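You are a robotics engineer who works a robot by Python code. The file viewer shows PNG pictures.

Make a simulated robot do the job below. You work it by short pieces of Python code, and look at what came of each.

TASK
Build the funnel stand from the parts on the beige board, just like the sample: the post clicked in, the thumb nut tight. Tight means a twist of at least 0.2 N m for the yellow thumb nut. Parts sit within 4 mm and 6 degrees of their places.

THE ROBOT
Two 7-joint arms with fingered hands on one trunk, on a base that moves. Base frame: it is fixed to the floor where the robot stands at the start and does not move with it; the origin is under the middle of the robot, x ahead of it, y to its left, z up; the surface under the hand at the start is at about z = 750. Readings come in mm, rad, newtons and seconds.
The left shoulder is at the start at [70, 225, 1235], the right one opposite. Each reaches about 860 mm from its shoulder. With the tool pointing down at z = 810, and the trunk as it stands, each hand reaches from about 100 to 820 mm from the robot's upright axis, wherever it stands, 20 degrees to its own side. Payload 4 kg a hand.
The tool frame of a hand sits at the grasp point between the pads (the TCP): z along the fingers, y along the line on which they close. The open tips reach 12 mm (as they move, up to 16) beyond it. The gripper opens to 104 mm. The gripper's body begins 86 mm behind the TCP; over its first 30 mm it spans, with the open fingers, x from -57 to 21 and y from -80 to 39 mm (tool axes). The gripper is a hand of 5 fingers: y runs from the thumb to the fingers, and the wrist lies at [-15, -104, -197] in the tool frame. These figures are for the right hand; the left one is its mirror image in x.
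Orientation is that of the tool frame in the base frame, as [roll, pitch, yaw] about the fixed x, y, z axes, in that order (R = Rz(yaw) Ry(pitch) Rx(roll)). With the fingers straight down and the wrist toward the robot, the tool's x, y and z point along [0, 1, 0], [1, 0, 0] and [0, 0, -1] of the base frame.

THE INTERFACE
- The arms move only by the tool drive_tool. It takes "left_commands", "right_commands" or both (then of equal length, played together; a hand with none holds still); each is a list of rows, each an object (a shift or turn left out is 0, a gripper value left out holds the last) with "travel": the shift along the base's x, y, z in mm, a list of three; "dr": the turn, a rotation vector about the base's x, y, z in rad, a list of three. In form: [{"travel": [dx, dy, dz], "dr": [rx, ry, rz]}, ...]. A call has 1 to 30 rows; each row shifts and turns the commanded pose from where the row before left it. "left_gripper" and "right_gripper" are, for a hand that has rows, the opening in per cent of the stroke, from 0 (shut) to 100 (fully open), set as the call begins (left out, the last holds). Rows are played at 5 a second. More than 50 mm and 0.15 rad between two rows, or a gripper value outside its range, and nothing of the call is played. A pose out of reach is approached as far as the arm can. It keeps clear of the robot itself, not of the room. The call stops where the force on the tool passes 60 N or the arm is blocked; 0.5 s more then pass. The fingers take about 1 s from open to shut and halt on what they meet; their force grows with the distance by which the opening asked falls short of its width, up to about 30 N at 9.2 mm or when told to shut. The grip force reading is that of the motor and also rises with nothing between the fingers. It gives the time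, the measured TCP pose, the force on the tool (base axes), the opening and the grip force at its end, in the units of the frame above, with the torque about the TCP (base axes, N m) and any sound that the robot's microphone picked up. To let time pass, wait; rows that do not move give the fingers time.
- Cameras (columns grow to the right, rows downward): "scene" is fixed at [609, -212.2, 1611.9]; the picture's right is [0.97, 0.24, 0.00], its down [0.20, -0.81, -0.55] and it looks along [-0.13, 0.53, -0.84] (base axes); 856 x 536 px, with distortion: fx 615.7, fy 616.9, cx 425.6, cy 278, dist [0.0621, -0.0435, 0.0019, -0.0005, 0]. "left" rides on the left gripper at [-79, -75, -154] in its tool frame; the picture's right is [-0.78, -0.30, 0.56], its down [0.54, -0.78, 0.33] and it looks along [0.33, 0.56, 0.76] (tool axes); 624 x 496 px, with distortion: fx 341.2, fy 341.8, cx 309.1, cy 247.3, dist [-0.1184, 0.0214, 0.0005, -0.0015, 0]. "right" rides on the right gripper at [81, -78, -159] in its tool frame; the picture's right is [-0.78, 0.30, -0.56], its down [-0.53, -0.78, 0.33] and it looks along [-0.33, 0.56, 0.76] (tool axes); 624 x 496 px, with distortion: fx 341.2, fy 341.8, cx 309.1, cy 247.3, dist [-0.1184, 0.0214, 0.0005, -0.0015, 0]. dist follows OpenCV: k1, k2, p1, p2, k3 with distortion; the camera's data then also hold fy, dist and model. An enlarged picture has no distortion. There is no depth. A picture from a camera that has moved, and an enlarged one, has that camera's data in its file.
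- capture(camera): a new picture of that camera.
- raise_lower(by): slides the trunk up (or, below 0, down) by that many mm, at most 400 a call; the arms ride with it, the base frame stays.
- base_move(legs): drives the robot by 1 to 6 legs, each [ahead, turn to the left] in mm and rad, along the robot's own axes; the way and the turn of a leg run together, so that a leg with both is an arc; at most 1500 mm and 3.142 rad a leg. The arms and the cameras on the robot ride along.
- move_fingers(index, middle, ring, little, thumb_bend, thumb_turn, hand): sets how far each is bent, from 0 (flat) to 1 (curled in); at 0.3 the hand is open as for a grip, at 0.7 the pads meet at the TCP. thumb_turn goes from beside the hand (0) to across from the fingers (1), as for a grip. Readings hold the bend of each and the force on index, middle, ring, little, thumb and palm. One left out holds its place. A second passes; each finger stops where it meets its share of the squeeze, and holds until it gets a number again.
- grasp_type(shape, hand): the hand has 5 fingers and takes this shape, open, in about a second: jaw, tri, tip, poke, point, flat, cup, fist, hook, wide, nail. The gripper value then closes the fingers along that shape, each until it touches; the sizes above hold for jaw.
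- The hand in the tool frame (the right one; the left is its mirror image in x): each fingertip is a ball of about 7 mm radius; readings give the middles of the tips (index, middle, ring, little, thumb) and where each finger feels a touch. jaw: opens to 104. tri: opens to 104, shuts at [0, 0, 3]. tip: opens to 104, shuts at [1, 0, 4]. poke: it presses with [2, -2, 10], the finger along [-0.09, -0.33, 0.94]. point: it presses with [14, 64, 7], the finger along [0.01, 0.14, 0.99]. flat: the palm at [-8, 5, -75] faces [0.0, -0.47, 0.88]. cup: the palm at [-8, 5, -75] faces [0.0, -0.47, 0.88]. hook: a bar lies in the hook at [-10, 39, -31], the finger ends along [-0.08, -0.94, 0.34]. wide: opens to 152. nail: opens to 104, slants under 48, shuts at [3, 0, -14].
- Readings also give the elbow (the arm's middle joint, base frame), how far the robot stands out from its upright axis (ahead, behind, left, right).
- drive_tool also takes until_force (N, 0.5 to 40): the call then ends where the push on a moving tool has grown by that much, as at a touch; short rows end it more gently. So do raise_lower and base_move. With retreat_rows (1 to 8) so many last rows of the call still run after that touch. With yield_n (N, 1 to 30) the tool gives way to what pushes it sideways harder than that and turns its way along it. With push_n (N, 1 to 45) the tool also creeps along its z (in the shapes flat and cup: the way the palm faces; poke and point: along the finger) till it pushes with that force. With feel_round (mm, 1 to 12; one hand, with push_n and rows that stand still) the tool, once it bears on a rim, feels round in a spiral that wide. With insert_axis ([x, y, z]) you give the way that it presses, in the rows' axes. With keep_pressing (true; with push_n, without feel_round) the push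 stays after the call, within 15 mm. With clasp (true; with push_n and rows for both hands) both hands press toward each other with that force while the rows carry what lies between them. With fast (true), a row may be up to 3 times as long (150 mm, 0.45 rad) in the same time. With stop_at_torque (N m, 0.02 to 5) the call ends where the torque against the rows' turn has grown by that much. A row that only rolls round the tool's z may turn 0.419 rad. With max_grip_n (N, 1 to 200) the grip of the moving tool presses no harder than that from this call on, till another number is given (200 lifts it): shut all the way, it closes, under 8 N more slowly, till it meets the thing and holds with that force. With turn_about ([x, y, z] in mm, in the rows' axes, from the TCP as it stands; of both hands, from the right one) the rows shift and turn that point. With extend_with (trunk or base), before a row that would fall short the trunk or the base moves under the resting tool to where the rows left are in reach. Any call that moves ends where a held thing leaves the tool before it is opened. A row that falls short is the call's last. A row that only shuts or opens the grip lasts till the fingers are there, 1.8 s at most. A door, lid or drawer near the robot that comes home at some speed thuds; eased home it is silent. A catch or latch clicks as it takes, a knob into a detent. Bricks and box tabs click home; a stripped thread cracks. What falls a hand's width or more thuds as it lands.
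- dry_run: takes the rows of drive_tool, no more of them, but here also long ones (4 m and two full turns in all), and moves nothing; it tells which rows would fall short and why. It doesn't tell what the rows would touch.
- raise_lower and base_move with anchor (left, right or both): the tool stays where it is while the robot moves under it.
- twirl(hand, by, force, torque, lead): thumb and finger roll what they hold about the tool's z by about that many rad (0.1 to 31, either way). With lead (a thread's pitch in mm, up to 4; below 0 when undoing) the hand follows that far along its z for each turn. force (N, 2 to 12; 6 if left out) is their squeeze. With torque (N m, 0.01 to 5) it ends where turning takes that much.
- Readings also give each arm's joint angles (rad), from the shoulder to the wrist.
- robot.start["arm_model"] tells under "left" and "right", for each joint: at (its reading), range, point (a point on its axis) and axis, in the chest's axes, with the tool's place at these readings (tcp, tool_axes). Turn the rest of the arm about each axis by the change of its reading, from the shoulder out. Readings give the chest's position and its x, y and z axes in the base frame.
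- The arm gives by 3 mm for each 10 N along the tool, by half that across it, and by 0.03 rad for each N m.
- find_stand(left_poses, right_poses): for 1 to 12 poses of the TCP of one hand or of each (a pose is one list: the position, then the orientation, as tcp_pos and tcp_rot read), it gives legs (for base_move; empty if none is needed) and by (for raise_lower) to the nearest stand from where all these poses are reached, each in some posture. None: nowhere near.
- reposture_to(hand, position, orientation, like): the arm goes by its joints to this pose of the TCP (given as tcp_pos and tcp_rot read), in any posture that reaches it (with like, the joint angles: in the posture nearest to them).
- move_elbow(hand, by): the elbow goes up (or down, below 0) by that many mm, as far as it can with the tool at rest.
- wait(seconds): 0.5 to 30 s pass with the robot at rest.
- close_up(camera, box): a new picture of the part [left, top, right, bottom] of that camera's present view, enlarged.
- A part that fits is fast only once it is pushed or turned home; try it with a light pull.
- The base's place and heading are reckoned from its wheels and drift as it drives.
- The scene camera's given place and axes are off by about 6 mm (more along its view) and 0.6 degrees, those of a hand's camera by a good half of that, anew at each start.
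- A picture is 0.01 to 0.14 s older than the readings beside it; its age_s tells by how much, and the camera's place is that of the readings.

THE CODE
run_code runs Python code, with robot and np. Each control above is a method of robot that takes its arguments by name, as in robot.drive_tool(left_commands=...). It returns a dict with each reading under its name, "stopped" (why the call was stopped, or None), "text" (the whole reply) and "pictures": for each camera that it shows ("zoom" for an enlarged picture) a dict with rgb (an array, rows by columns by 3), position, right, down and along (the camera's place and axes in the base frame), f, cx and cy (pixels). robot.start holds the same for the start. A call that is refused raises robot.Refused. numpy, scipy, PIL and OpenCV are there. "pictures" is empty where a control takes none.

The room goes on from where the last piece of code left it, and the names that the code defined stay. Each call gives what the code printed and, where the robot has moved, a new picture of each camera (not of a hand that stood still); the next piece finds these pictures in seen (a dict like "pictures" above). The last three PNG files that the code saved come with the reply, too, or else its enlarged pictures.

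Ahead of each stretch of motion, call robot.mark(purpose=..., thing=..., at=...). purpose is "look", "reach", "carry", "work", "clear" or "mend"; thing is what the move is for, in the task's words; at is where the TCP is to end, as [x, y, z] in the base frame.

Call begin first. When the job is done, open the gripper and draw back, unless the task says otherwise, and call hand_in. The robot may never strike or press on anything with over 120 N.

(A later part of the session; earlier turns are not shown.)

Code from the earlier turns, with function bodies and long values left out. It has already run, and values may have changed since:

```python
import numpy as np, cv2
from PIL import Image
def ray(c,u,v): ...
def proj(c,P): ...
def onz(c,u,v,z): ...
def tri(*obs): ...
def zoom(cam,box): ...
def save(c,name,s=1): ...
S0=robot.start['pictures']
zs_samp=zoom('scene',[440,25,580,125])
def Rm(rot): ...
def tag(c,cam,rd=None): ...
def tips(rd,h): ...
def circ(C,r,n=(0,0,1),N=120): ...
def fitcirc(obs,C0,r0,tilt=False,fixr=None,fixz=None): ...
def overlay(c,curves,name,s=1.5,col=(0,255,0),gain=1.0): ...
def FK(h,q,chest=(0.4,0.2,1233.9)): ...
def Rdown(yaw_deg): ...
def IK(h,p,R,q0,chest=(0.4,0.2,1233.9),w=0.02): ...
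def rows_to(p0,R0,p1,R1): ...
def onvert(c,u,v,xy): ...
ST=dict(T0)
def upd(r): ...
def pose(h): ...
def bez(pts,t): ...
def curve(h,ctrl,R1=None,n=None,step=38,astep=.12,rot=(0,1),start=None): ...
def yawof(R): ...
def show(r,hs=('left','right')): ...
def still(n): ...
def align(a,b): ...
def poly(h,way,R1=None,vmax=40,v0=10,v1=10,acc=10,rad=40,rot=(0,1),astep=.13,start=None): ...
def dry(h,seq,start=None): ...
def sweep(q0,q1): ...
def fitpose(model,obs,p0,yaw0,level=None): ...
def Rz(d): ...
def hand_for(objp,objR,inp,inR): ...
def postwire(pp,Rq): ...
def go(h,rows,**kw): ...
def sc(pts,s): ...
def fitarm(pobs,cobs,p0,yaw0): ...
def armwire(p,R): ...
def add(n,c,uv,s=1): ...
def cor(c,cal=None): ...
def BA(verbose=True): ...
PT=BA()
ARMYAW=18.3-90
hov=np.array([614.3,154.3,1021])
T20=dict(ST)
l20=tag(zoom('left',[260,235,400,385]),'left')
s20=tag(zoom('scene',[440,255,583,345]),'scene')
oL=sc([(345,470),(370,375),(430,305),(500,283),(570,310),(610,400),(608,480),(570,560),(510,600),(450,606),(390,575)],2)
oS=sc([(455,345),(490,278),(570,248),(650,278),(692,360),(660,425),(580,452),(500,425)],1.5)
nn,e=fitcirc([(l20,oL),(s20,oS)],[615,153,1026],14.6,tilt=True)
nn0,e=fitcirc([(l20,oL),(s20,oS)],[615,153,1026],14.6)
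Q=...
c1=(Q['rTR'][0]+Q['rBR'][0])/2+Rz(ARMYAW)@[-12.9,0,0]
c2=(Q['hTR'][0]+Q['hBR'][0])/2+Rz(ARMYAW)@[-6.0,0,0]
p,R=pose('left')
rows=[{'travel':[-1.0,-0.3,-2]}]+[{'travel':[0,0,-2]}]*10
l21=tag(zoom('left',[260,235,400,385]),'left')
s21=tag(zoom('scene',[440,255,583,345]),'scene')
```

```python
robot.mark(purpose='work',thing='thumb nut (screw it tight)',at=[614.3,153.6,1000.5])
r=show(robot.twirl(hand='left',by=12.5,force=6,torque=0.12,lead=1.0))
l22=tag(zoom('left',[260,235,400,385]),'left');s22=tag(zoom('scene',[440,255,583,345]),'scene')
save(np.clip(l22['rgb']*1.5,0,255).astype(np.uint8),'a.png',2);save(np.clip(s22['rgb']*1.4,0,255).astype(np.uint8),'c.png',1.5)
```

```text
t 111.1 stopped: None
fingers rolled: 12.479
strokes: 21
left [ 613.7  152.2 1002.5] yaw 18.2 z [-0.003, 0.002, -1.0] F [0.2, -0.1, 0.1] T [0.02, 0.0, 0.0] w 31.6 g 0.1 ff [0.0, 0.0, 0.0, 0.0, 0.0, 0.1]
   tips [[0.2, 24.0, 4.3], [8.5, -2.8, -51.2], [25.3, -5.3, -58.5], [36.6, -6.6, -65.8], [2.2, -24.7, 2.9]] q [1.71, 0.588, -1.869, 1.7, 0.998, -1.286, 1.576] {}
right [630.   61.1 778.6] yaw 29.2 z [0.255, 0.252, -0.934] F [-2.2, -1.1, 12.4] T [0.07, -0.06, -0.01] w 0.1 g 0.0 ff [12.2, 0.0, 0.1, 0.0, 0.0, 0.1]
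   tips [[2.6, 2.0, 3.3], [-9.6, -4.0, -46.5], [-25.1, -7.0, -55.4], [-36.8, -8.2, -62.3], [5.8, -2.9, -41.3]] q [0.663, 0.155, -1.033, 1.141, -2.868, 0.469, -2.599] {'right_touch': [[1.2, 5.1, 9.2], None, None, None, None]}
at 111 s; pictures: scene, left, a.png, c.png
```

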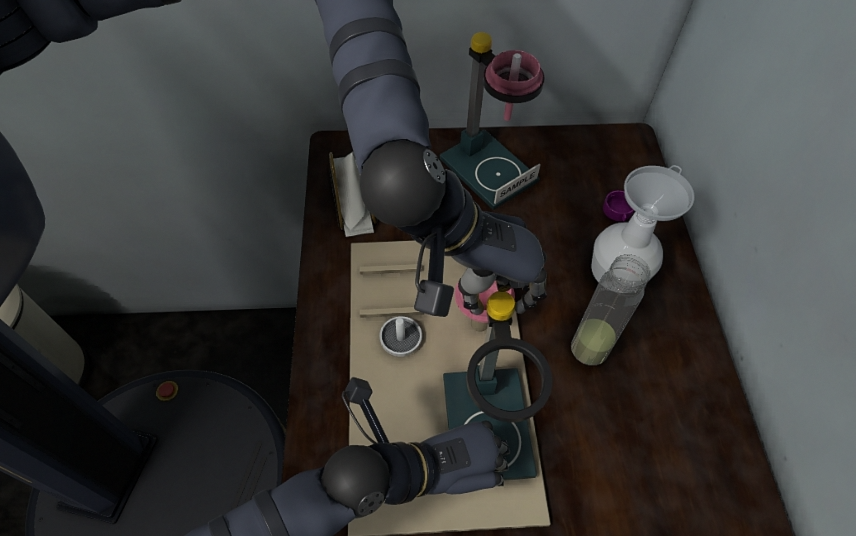

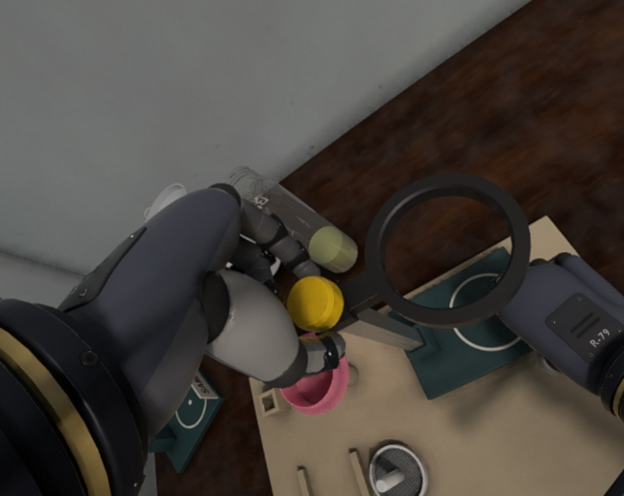

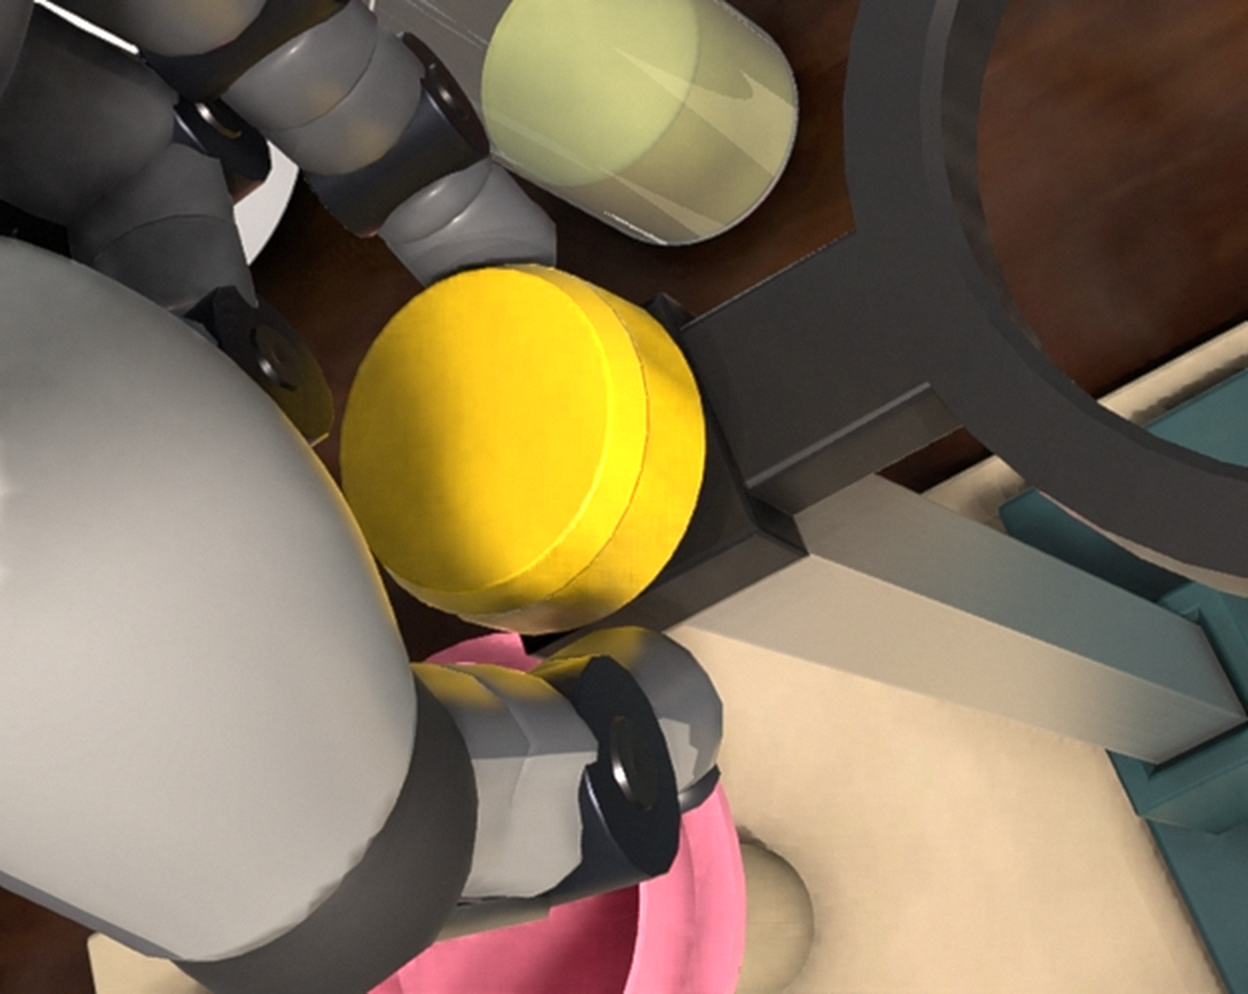

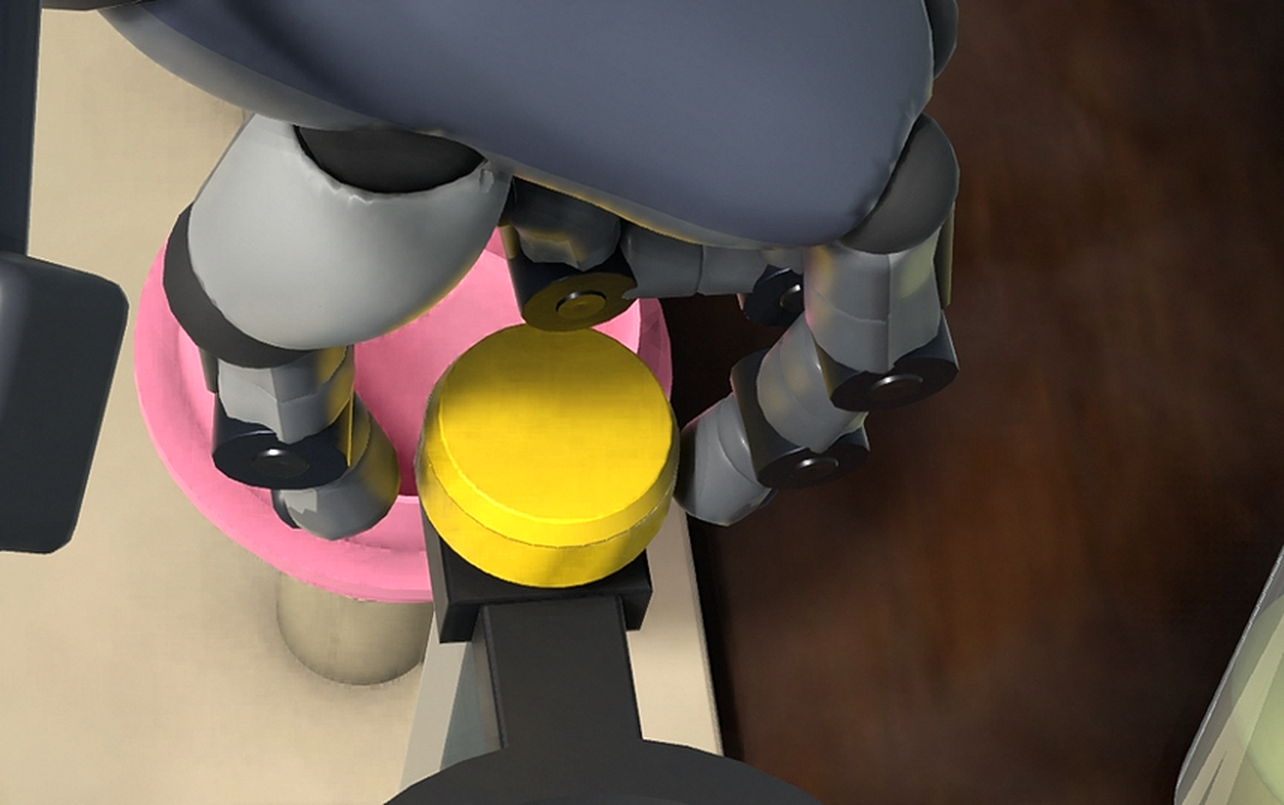

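```python
def nutgap(l,s,oL,oS,bl,bs):
    nn,e=fitcirc([(l,sc(oL,2)),(s,sc(oS,1.5))],[615,153,1010],14.5)
    q=tri((cor(s),*sc([bs],1.5)[0]),(cor(l),*sc([bl],2)[0]))[0];print('nut top',nn[:4],'hub corner',q,'height',nn[2]-q[2],'offset',Rz(-ARMYAW)@(nn[:3]-q))
nutgap(l22,s22,[(341,455),(368,360),(430,290),(498,267),(565,295),(603,385),(600,465),(560,545),(500,585),(450,591),(385,555)],[(440,415),(475,352),(555,322),(635,350),(673,430),(640,497),(560,523),(482,495)],(757,528),(447,604))
r=show(robot.twirl(hand='left',by=14,force=6,torque=0.12,lead=1.25))
l23=tag(zoom('left',[260,235,400,385]),'left');s23=tag(zoom('scene',[440,255,583,345]),'scene')
save(np.clip(l23['rgb']*1.5,0,255).astype(np.uint8),'a.png',2);save(np.clip(s23['rgb']*1.4,0,255).astype(np.uint8),'c.png',1.5)
```

```text
nut top [ 615.3   155.44 1007.91   14.38] hub corner [606.28 136.16 991.67] height 16.243506233158087 offset [-15.47  14.62  16.24]
t 164.9 stopped: the grip shut on nothing
fingers rolled: 10.873
strokes: 18
stopped: the grip shut on nothing
left [ 599.9  154.6 1003.4] yaw -74.9 z [0.001, 0.006, -1.0] F [-2.7, -0.7, 0.9] T [-0.01, 0.01, 0.04] w 7.0 g 0.0 ff [1.6, 0.0, 0.0, 0.0, 1.1, 0.1]
   tips [[-1.6, 7.4, 3.5], [8.1, -3.9, -54.0], [25.2, -6.9, -62.8], [35.8, -7.6, -66.6], [-1.1, -8.0, 2.0]] q [1.487, 0.724, -1.543, 1.374, 1.951, -1.042, -0.789] {'left_mean force': [-2.59, -0.87, 0.0], 'left_touch': [[4.0, 6.1, 1.6], None, None, None, [5.2, -4.8, -1.4]]}
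right [629.7  61.6 778.7] yaw 29.2 z [0.255, 0.252, -0.934] F [-1.7, 0.9, 11.6] T [0.05, -0.06, -0.01] w 0.1 g 0.0 ff [11.1, 0.1, 0.0, 0.0, 0.0, 0.1]
   tips [[2.6, 2.0, 3.3], [-9.6, -4.0, -46.5], [-25.1, -7.0, -55.4], [-36.8, -8.2, -62.3], [5.8, -2.9, -41.3]] q [0.661, 0.155, -1.033, 1.141, -2.869, 0.469, -2.597] {'right_mean force': [-2.08, 0.25, 11.45], 'right_touch': [[1.4, 4.6, 10.1], None, None, None, None]}
at 165 s; pictures: scene, left, a.png, c.png
```

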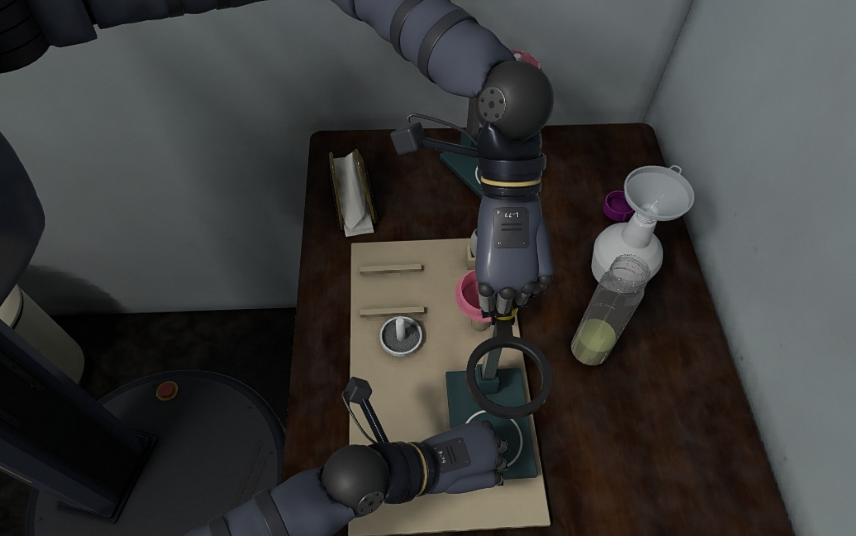

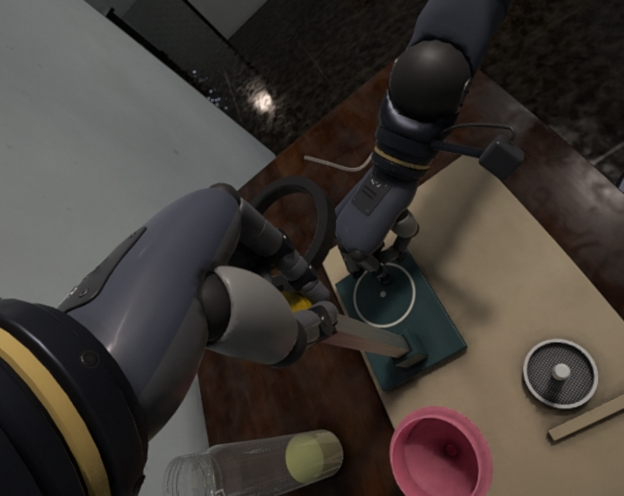

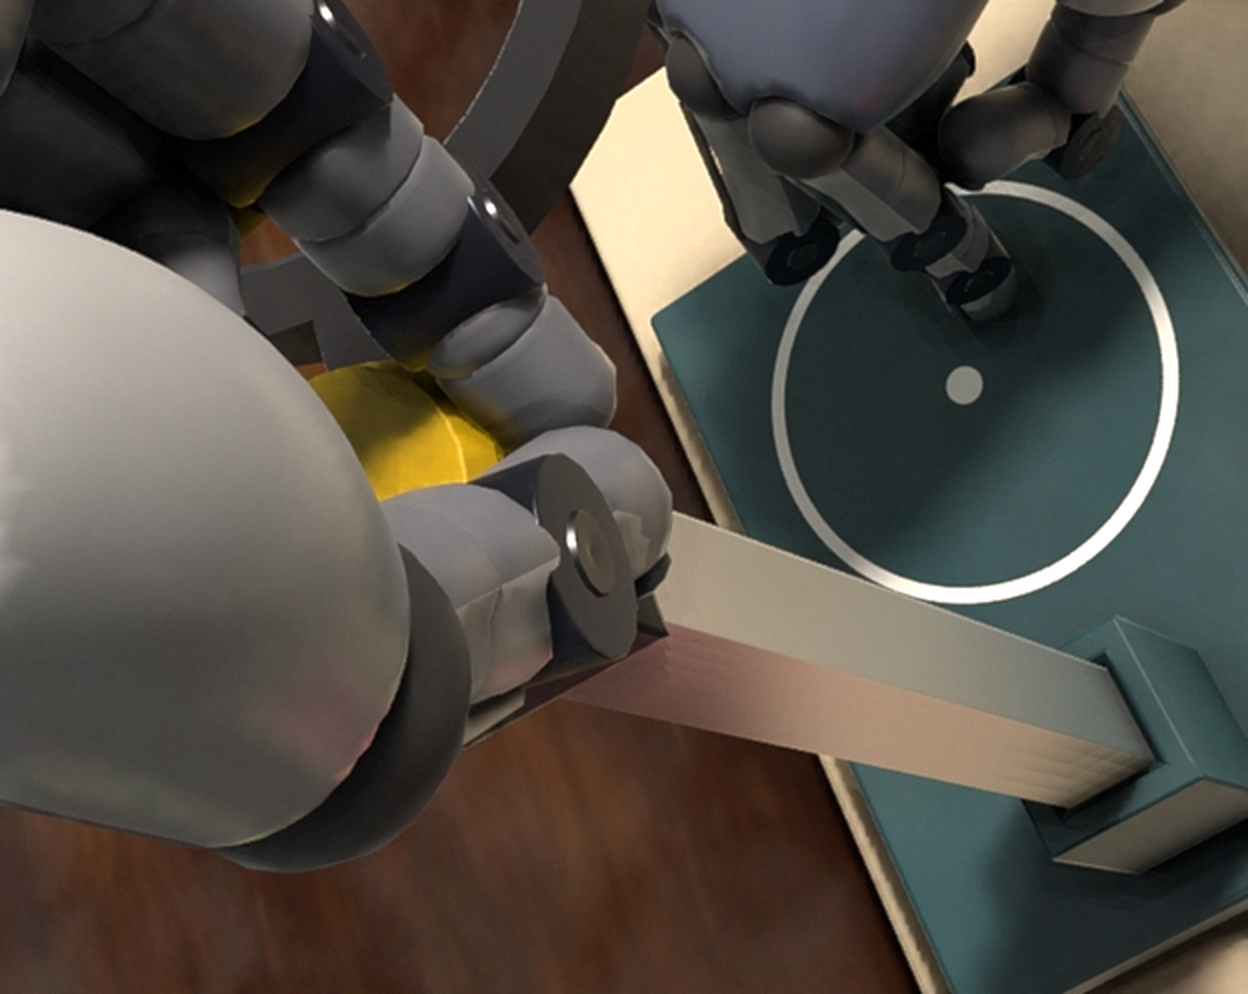

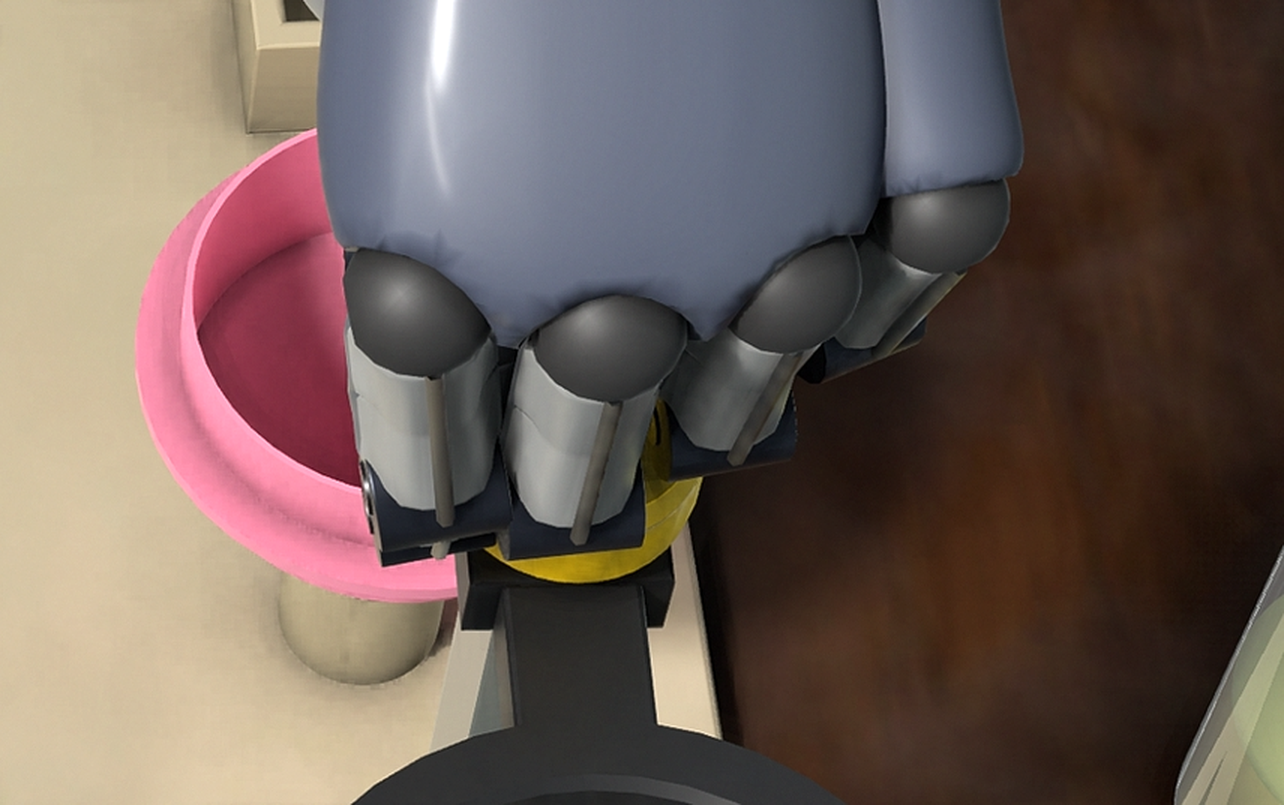

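```python
c=cor(s23);A=[onz(c,*uv,987) for uv in sc([(467,592),(673,583)],1.5)]
c=cor(s22);A0=[onz(c,*uv,987) for uv in sc([(447,604),(651,590)],1.5)]
for a in (A0,A):
    yw=np.degrees(np.arctan2(*(a[1]-a[0])[1::-1]));print(yw,(a[0]+a[1])/2+Rz(yw)@[0,12.9,0])
s24=tag(zoom('scene',[420,350,580,495]),'scene');r24=tag(zoom('right',[40,110,320,380]),'right')
full=tag(robot.capture(camera='scene')['pictures']['scene'],'scene')
d=np.abs(full['rgb'].astype(int)-S0['scene']['rgb'].astype(int)).max(2)
Image.fromarray(np.clip(d*4,0,255).astype(np.uint8)).save('a.png');save(s24,'b.png');save(r24,'c.png')
```

```text
18.500681241168856 [614.62 155.6  987.  ]
16.904685323065713 [617.31 157.71 987.  ]
at 165 s; pictures: a.png, b.png, c.png
```

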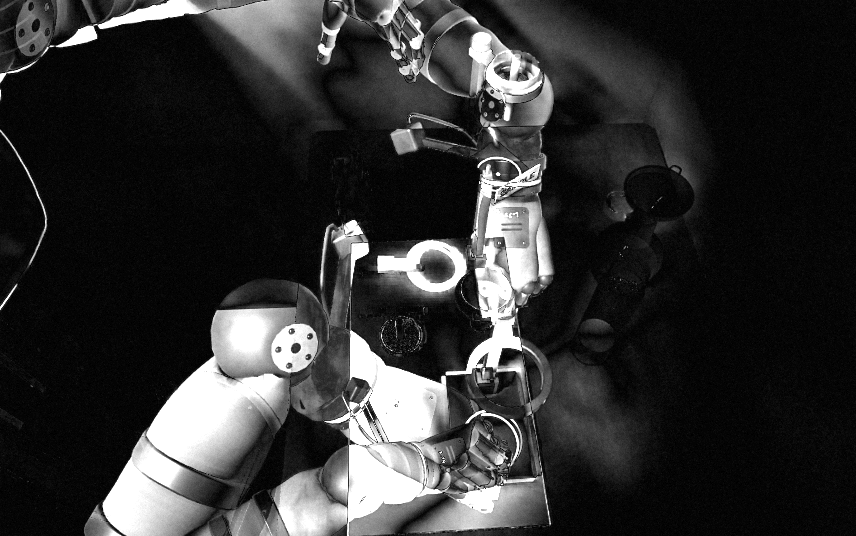

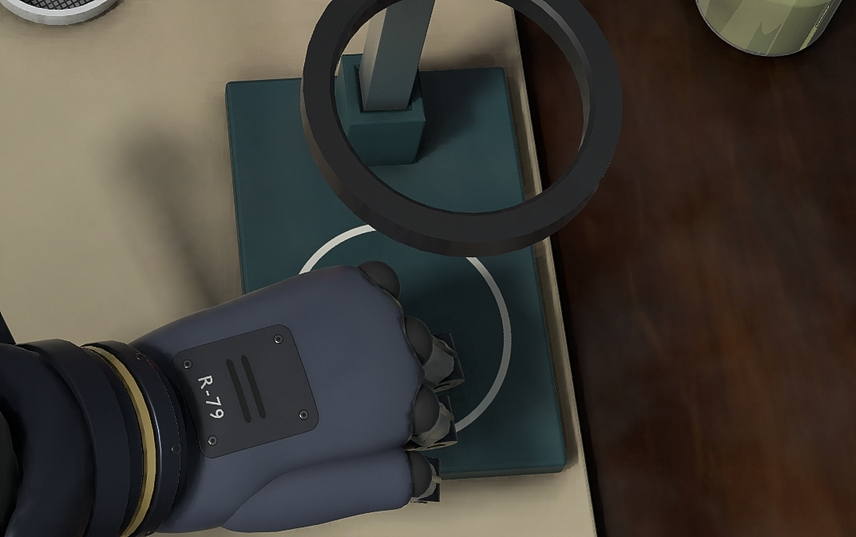

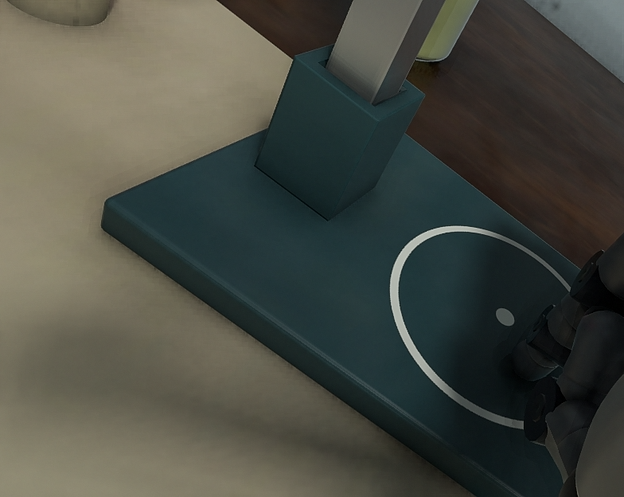

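```python
robot.mark(purpose='mend',thing='thumb nut (grip anew with three fingers)',at=[617,156,1000])
p,R=pose('left')
rows=poly('left',[p+[-1,0,26],[617,156,1030]],Rdown(-5),vmax=10,v0=5,v1=4,acc=4,rad=10,rot=(.3,1),astep=.14)
print(len(rows))
r=go('left',rows,left_gripper=55)
if r:
    show(robot.grasp_type(shape='tri',hand='left'),['left'])
    l25=tag(zoom('left',[270,235,410,385]),'left');s25=tag(zoom('scene',[440,255,583,345]),'scene')
    save(np.clip(l25['rgb']*1.5,0,255).astype(np.uint8),'a.png',2);save(np.clip(s25['rgb']*1.4,0,255).astype(np.uint8),'c.png',1.5)
```

```text
11
t 167.6 stopped: None
left joints allow a turn about the tool's z of: [2.269, -2.443]
left [ 618.8  154.  1031.7] yaw -5.0 z [0.008, -0.002, -1.0] F [0.0, 0.4, 0.9] T [0.02, 0.01, -0.01] w 60.1 g 0.0 ff [0.1, 0.0, 0.0, 0.0, 0.1, 0.1]
   tips [[0.3, 36.2, 4.2], [7.9, -3.0, -46.7], [25.6, -6.5, -54.9], [36.1, -8.5, -61.6], [-0.2, -37.2, 3.1]] q [1.695, 0.714, -1.759, 1.723, 1.075, -1.084, 1.086] {}
t 168.5 stopped: None

left [ 618.7  154.3 1031.5] yaw -5.2 z [0.009, -0.001, -1.0] F [0.1, 0.2, -0.6] T [-0.04, 0.01, 0.0] w 101.0 g 0.0 ff [0.0, 0.0, 0.0, 0.0, 0.0, 0.0]
   tips [[-8.0, 56.7, 4.2], [9.2, 55.7, 4.7], [25.6, -6.5, -54.9], [36.1, -8.5, -61.6], [0.1, -59.4, 1.8]] q [1.695, 0.714, -1.761, 1.723, 1.077, -1.084, 1.082] {}
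at 168 s; pictures: scene, left, a.png, c.png
```

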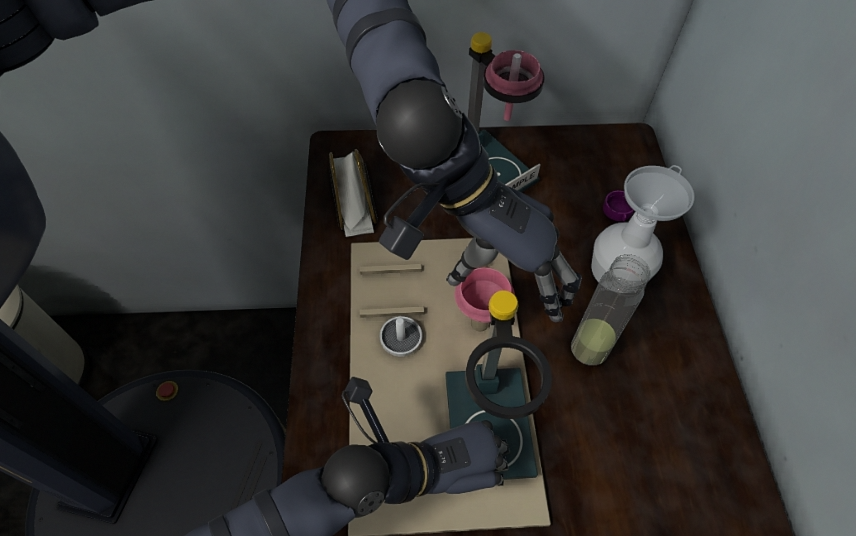

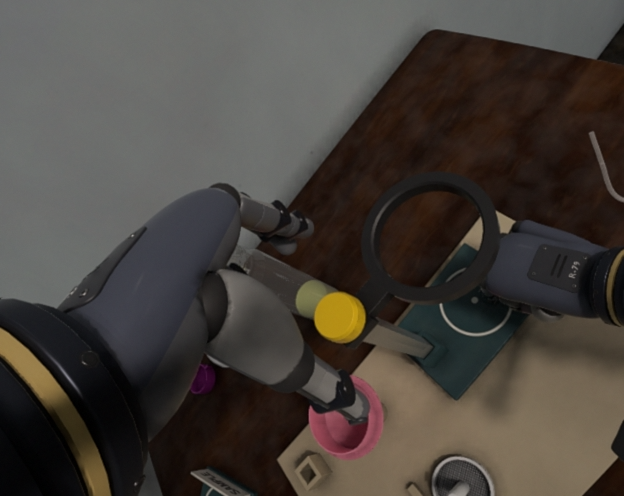

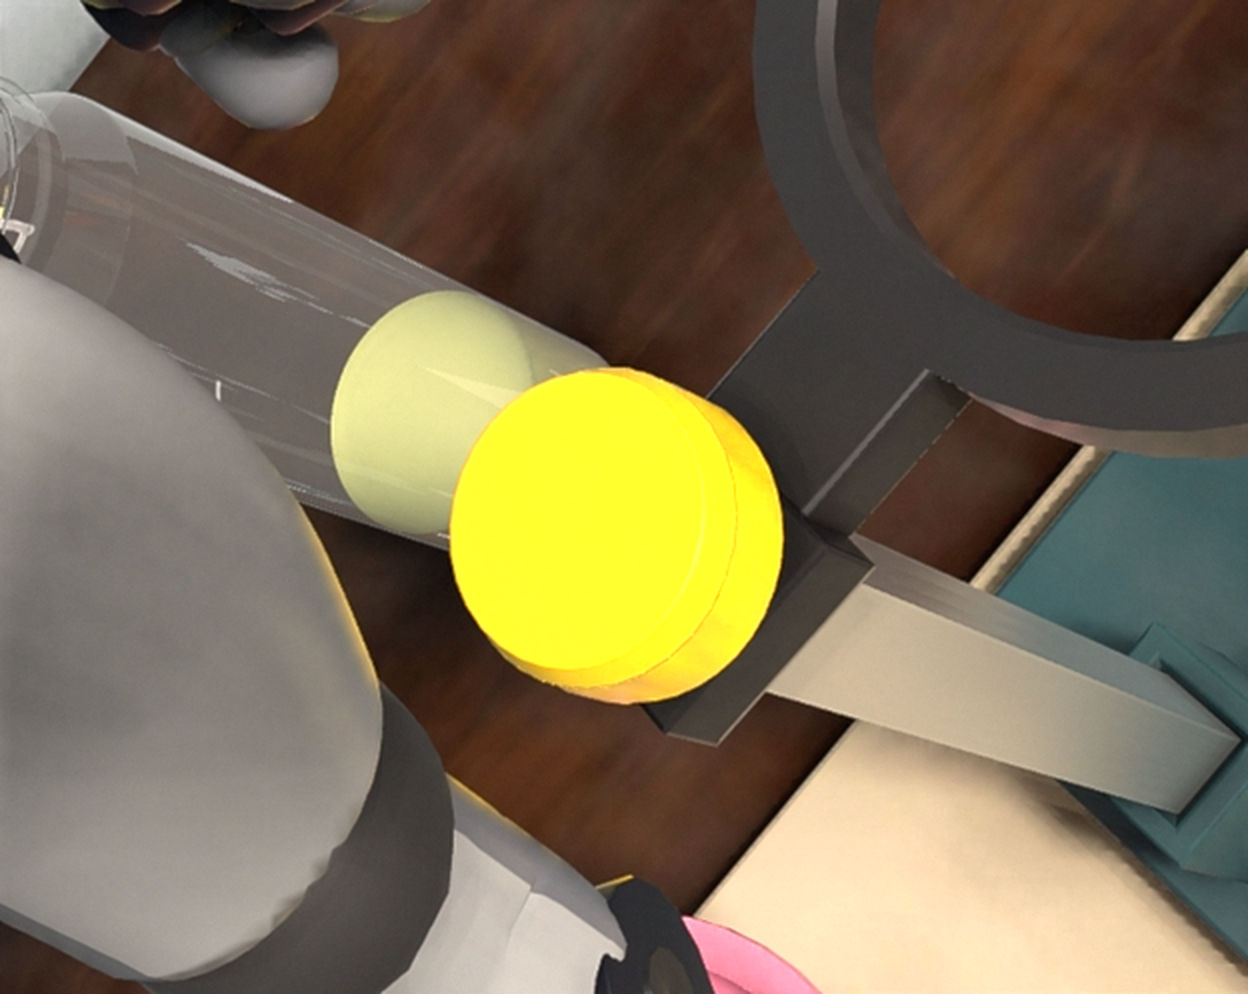

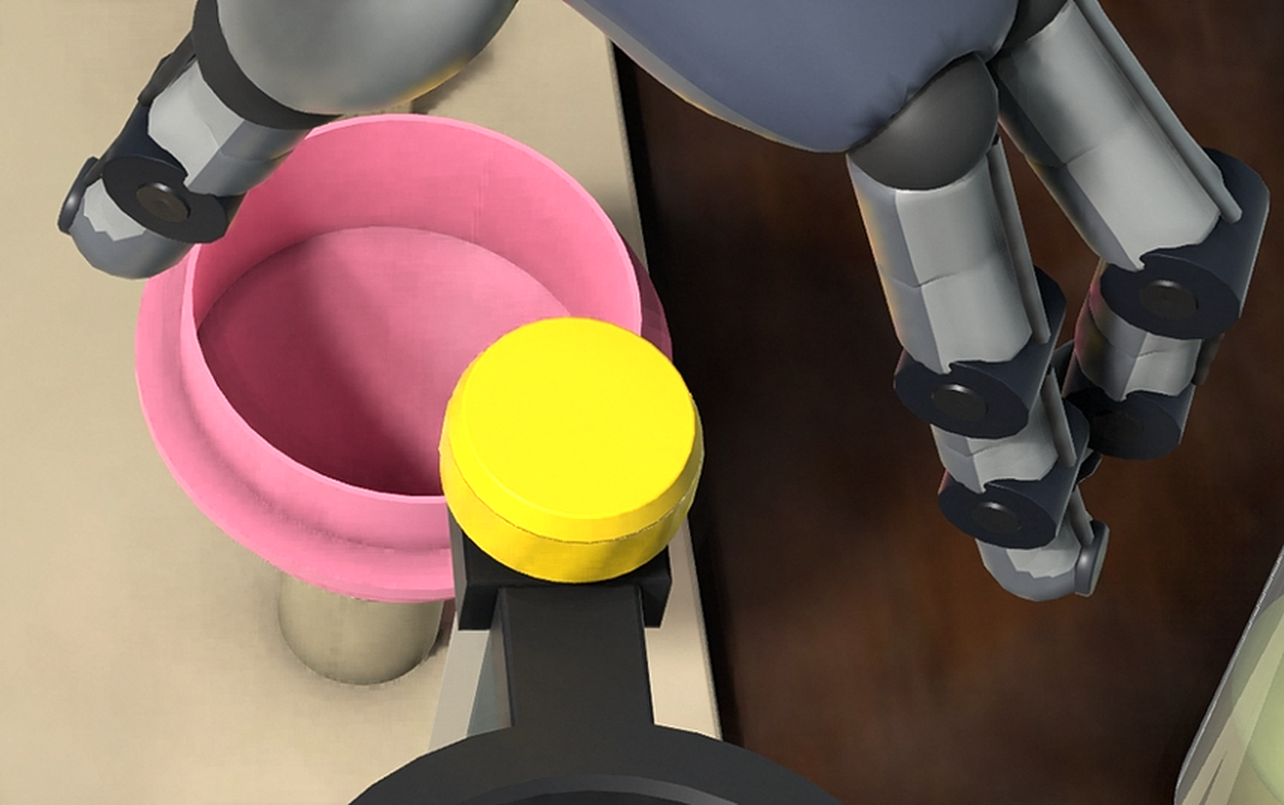

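```python
oS=sc([(462,410),(497,348),(577,318),(657,345),(695,425),(662,493),(582,519),(504,491)],1.5)
oL=sc([(450,530),(478,440),(535,385),(600,369),(662,395),(700,470),(698,555),(660,625),(605,663),(550,668),(490,635)],2)
nn,e=fitcirc([(l25,oL),(s25,oS)],[617,157,1006],14.5);print('two cams',nn[:4],e)
n1,e=fitcirc([(l25,oL)],[617,157,1006],14.5,fixz=1006);print('hand cam',n1[:4])
c=cor(s25);a=[onz(c,*uv,987) for uv in sc([(465,590),(671,583)],1.5)];hc=(a[0]+a[1])/2+Rz(17.5)@[0,12.9,0]
ns,e=fitcirc([(s25,oS)],[617,157,1006],14.5,fixz=1006);uv=proj(c,ns[:3])[0];print('hub',hc,'nut top',onvert(s25,*uv,hc[:2]))
c=cor(zs_samp);ax=PT['sTLc']-PT['sBLc'];ax[2]=0;ax/=np.linalg.norm(ax)
zc=987-770.9+PT['sdot'][2];k=[onz(c,*uv,zc) for uv in((267,170),(206,124),(333,135))];print(k,np.linalg.norm(k[0]-k[1]),np.linalg.norm(k[0]-k[2]))
sh=(k[1]+k[2])/2;ns2,e=fitcirc([(zs_samp,[(222,70),(273,38),(328,72),(278,103),(238,47),(312,50),(240,94),(313,94)])],[sh[0],sh[1],zc+19],14.5,fixz=zc+19);uv=proj(c,ns2[:3])[0]
print('sample hub',sh,'post expected',PT['sdot']+77.8*ax,'nut top above hub',onvert(zs_samp,*uv,sh[:2])[0][2]-zc)
p,R=pose('left');print(R.T@(nn[:3]-p),R.T@(n1[:3]-p))
```

```text
two cams [ 617.8   158.41 1006.87   14.57] [ 0.2 -0.   0.   0.2  0.1 -0.4 -0.3 -0.   0.2  0.2  0.1  0.3 -0.6 -0.1  0.2 -0.3 -0.2  0.2  0.3  0.   0. ]
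hand cam [ 618.28  158.91 1006.     14.68]
hub [616.91 157.75 987.  ] nut top (array([ 617.72,  157.73, 1007.7 ]), 0.8)
[array([506.27, 600.11, 977.13]), array([485.21, 615.75, 977.13]), array([521.8 , 620.17, 977.13])] 26.230583779213163 25.37250914513688
sample hub [503.51 617.96 977.13] post expected [503.37 617.32 761.03] nut top above hub 19.830450575125724
[ 4.02 -1.48 24.62] [ 4.55 -1.06 25.49]
at 168 s; pictures: none, as the robot has not moved
```

```python
o20=sc([(345,470),(370,375),(430,305),(500,283),(570,310),(610,400),(608,480),(570,560),(510,600),(450,606),(390,575)],2)
p20,R20=np.array(T20['left_tcp_pos']),Rm(T20['left_tcp_rot'])
b,e=fitcirc([(l20,o20)],[615,153,1026],14.5,fixz=p20[2]+6.5);bias=R20.T@(b[:3]-p20);print('held nut in tool',bias,b[3])
n1,e=fitcirc([(l25,oL)],[617,157,1006],14.5,fixz=1006);p,R=pose('left');off=R.T@(n1[:3]-p)-np.r_[bias[:2]-[0.3,-0.3],0];print('nut in tool',off)
tg=p+R@np.r_[off[0]-0.3,off[1]+0.3,0];tg[2]=1000.3;print(tg)
rows=poly('left',[tg+[0,0,16],tg],Rdown(-5),vmax=10,v0=6,v1=4,acc=4,rad=8)
r=go('left',rows+still(1),left_gripper=41)
l26=tag(zoom('left',[260,235,400,385]),'left');s26=tag(zoom('scene',[440,255,583,345]),'scene')
overlay(l26,[x[None] for x in tips(ST,'left')],'a.png',s=2);save(s26,'c.png',1.5)
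```

```text
held nut in tool [ 2.6  -0.77 -6.49] 14.262536401606317
nut in tool [ 2.26 -0.59 25.49]
[ 618.59  156.27 1000.3 ]
t 170.0 stopped: None
left joints allow a turn about the tool's z of: [2.269, -2.443]
left [617.3 158.1 999.2] yaw -4.6 z [-0.004, -0.001, -1.0] F [-0.2, 0.2, -0.1] T [-0.01, 0.02, 0.0] w 42.3 g 0.1 ff [0.1, 0.0, 0.1, 0.1, 0.0, 0.0]
   tips [[-7.5, 29.4, 3.4], [8.7, 27.3, 4.3], [24.7, -6.6, -56.1], [37.0, -7.8, -62.4], [0.3, -27.8, 3.5]] q [1.641, 0.71, -1.791, 1.707, 1.028, -1.038, 1.115] {}
at 170 s; pictures: scene, left, a.png, c.png
```

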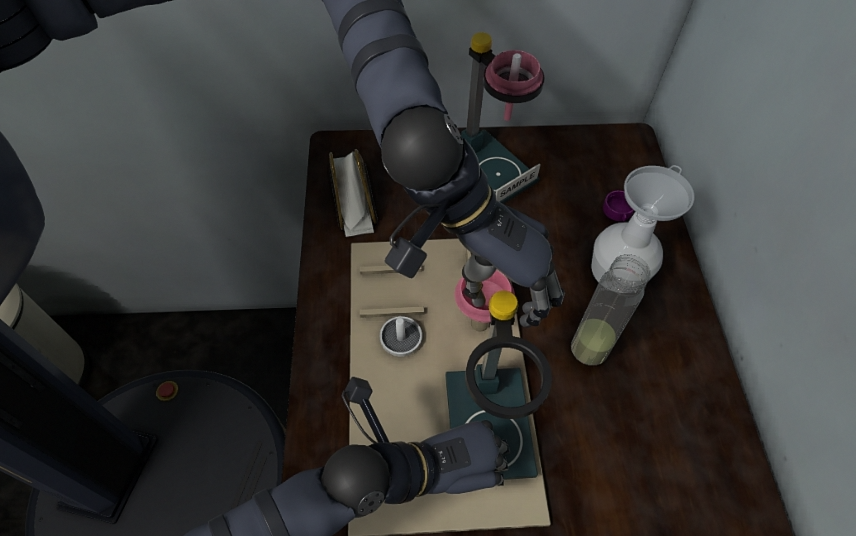

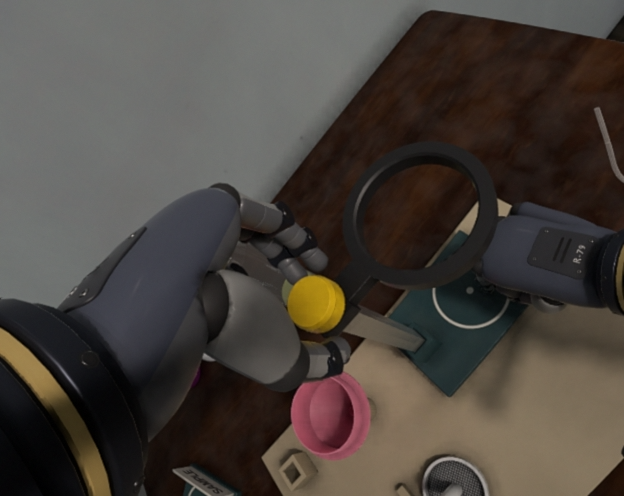

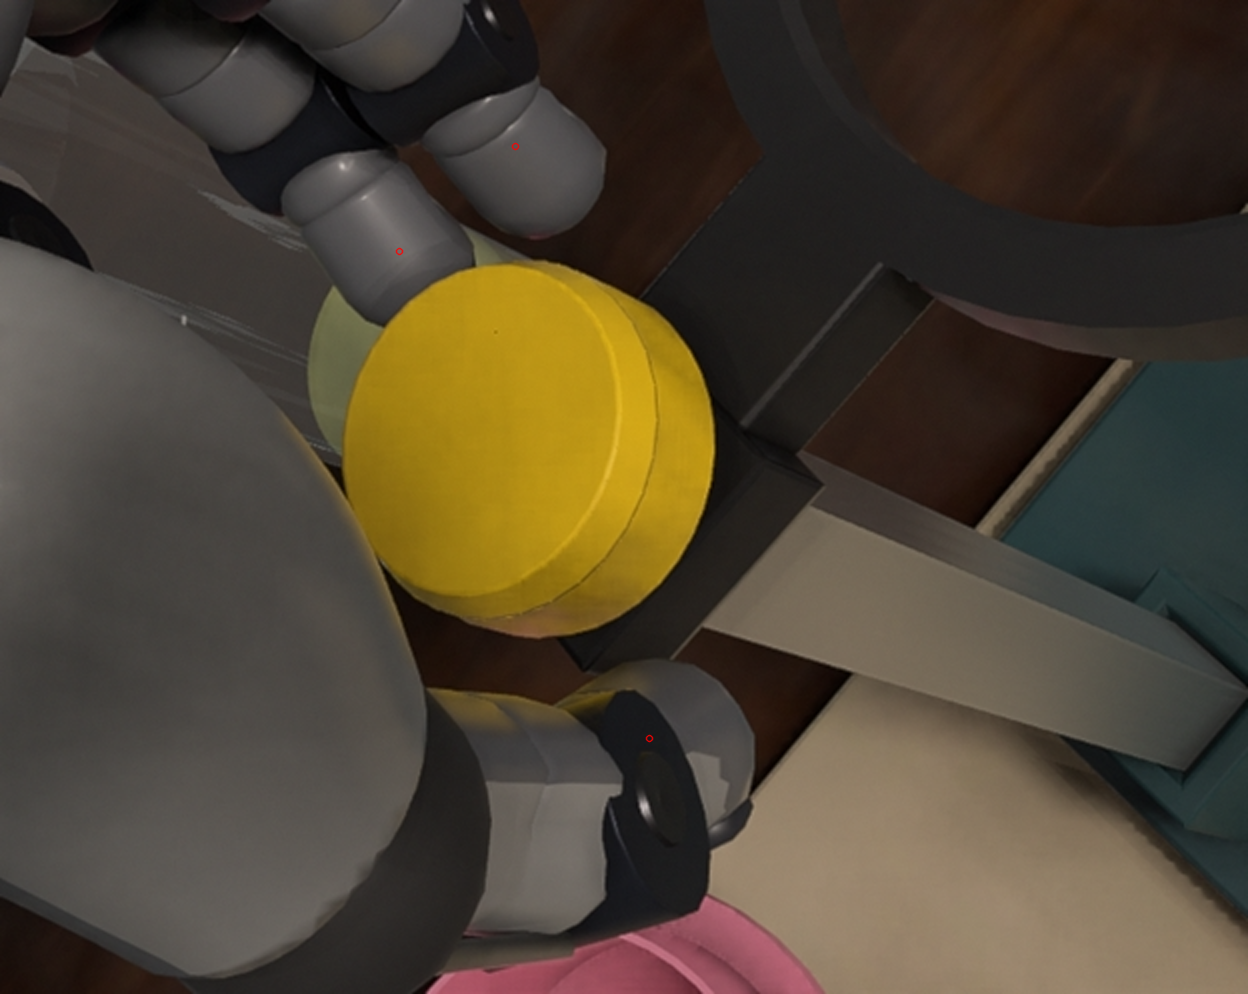

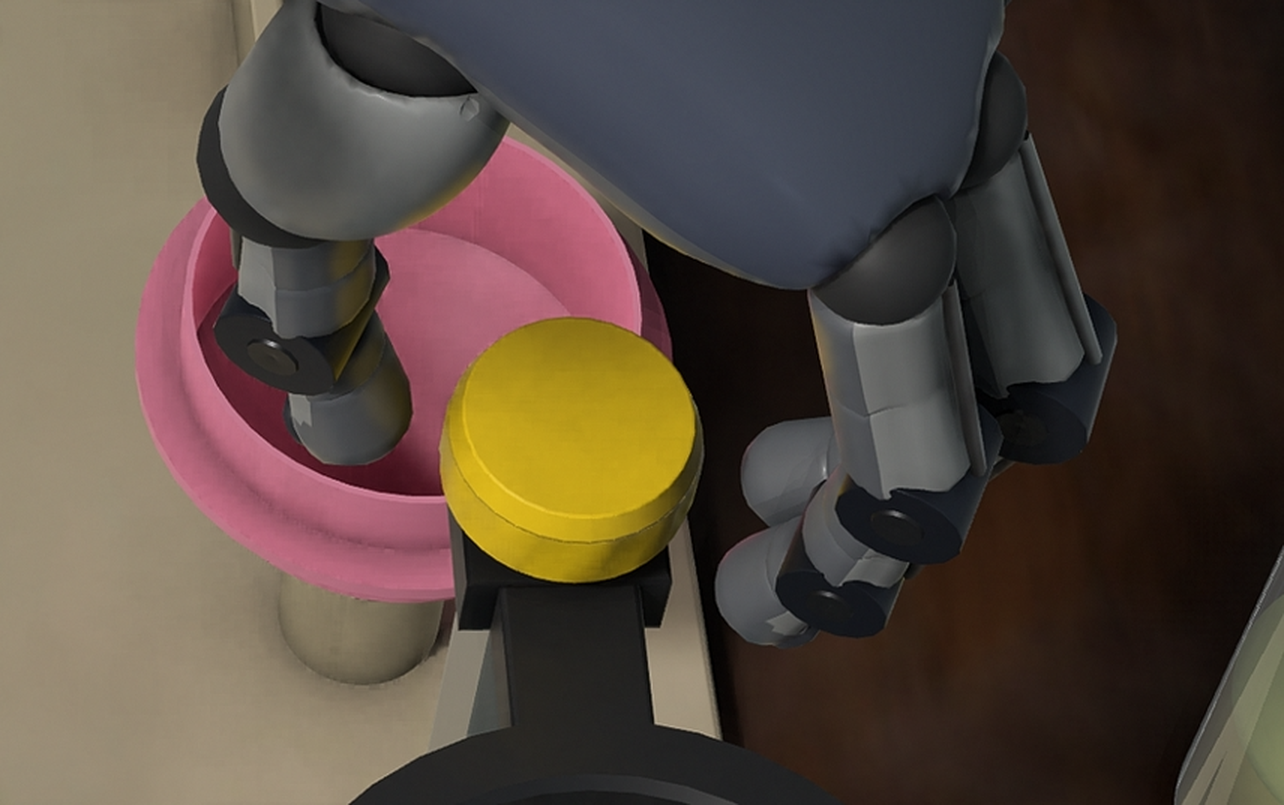

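```python
r=show(robot.drive_tool(left_commands=[{'travel':[0.5,0,0.6]}]+still(6),left_gripper=0,max_grip_n=22))
l27=tag(zoom('left',[260,235,400,385]),'left');s27=tag(zoom('scene',[440,255,583,345]),'scene')
```

```text
t 172.3 stopped: None
left joints allow a turn about the tool's z of: [2.269, -2.443]
left [617.9 158.8 998.8] yaw -4.6 z [-0.004, -0.003, -1.0] F [0.3, -0.1, -0.2] T [0.01, -0.05, 0.02] w 22.2 g 15.4 ff [7.2, 7.3, 0.0, 0.0, 13.8, 0.1]
   tips [[-9.0, 18.3, 4.3], [9.2, 15.5, 4.4], [24.5, -6.1, -63.7], [36.9, -5.6, -70.6], [0.1, -19.4, 3.4]] q [1.641, 0.71, -1.791, 1.705, 1.028, -1.037, 1.115] {'left_mean force': [0.12, 0.43, -0.11], 'left_touch': [[-8.2, 14.4, 3.7], [6.0, 12.2, 4.1], None, None, [-0.5, -15.0, 3.2]]}
right [629.1  61.4 779.3] yaw 29.2 z [0.255, 0.252, -0.934] F [-1.8, -0.4, 12.5] T [0.09, -0.03, 0.03] w 0.1 g 0.0 ff [11.9, 0.0, 0.0, 0.0, 0.0, 0.1]
   tips [[2.6, 2.0, 3.3], [-9.6, -4.0, -46.5], [-25.1, -7.0, -55.4], [-36.8, -8.2, -62.3], [5.8, -2.9, -41.3]] q [0.661, 0.154, -1.033, 1.138, -2.871, 0.466, -2.597] {'right_mean force': [-2.04, -0.15, 11.95], 'right_touch': [[1.3, 4.8, 10.8], None, None, None, None]}
at 172 s; pictures: scene, left, 175_zoom.png, 176_zoom.png
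```

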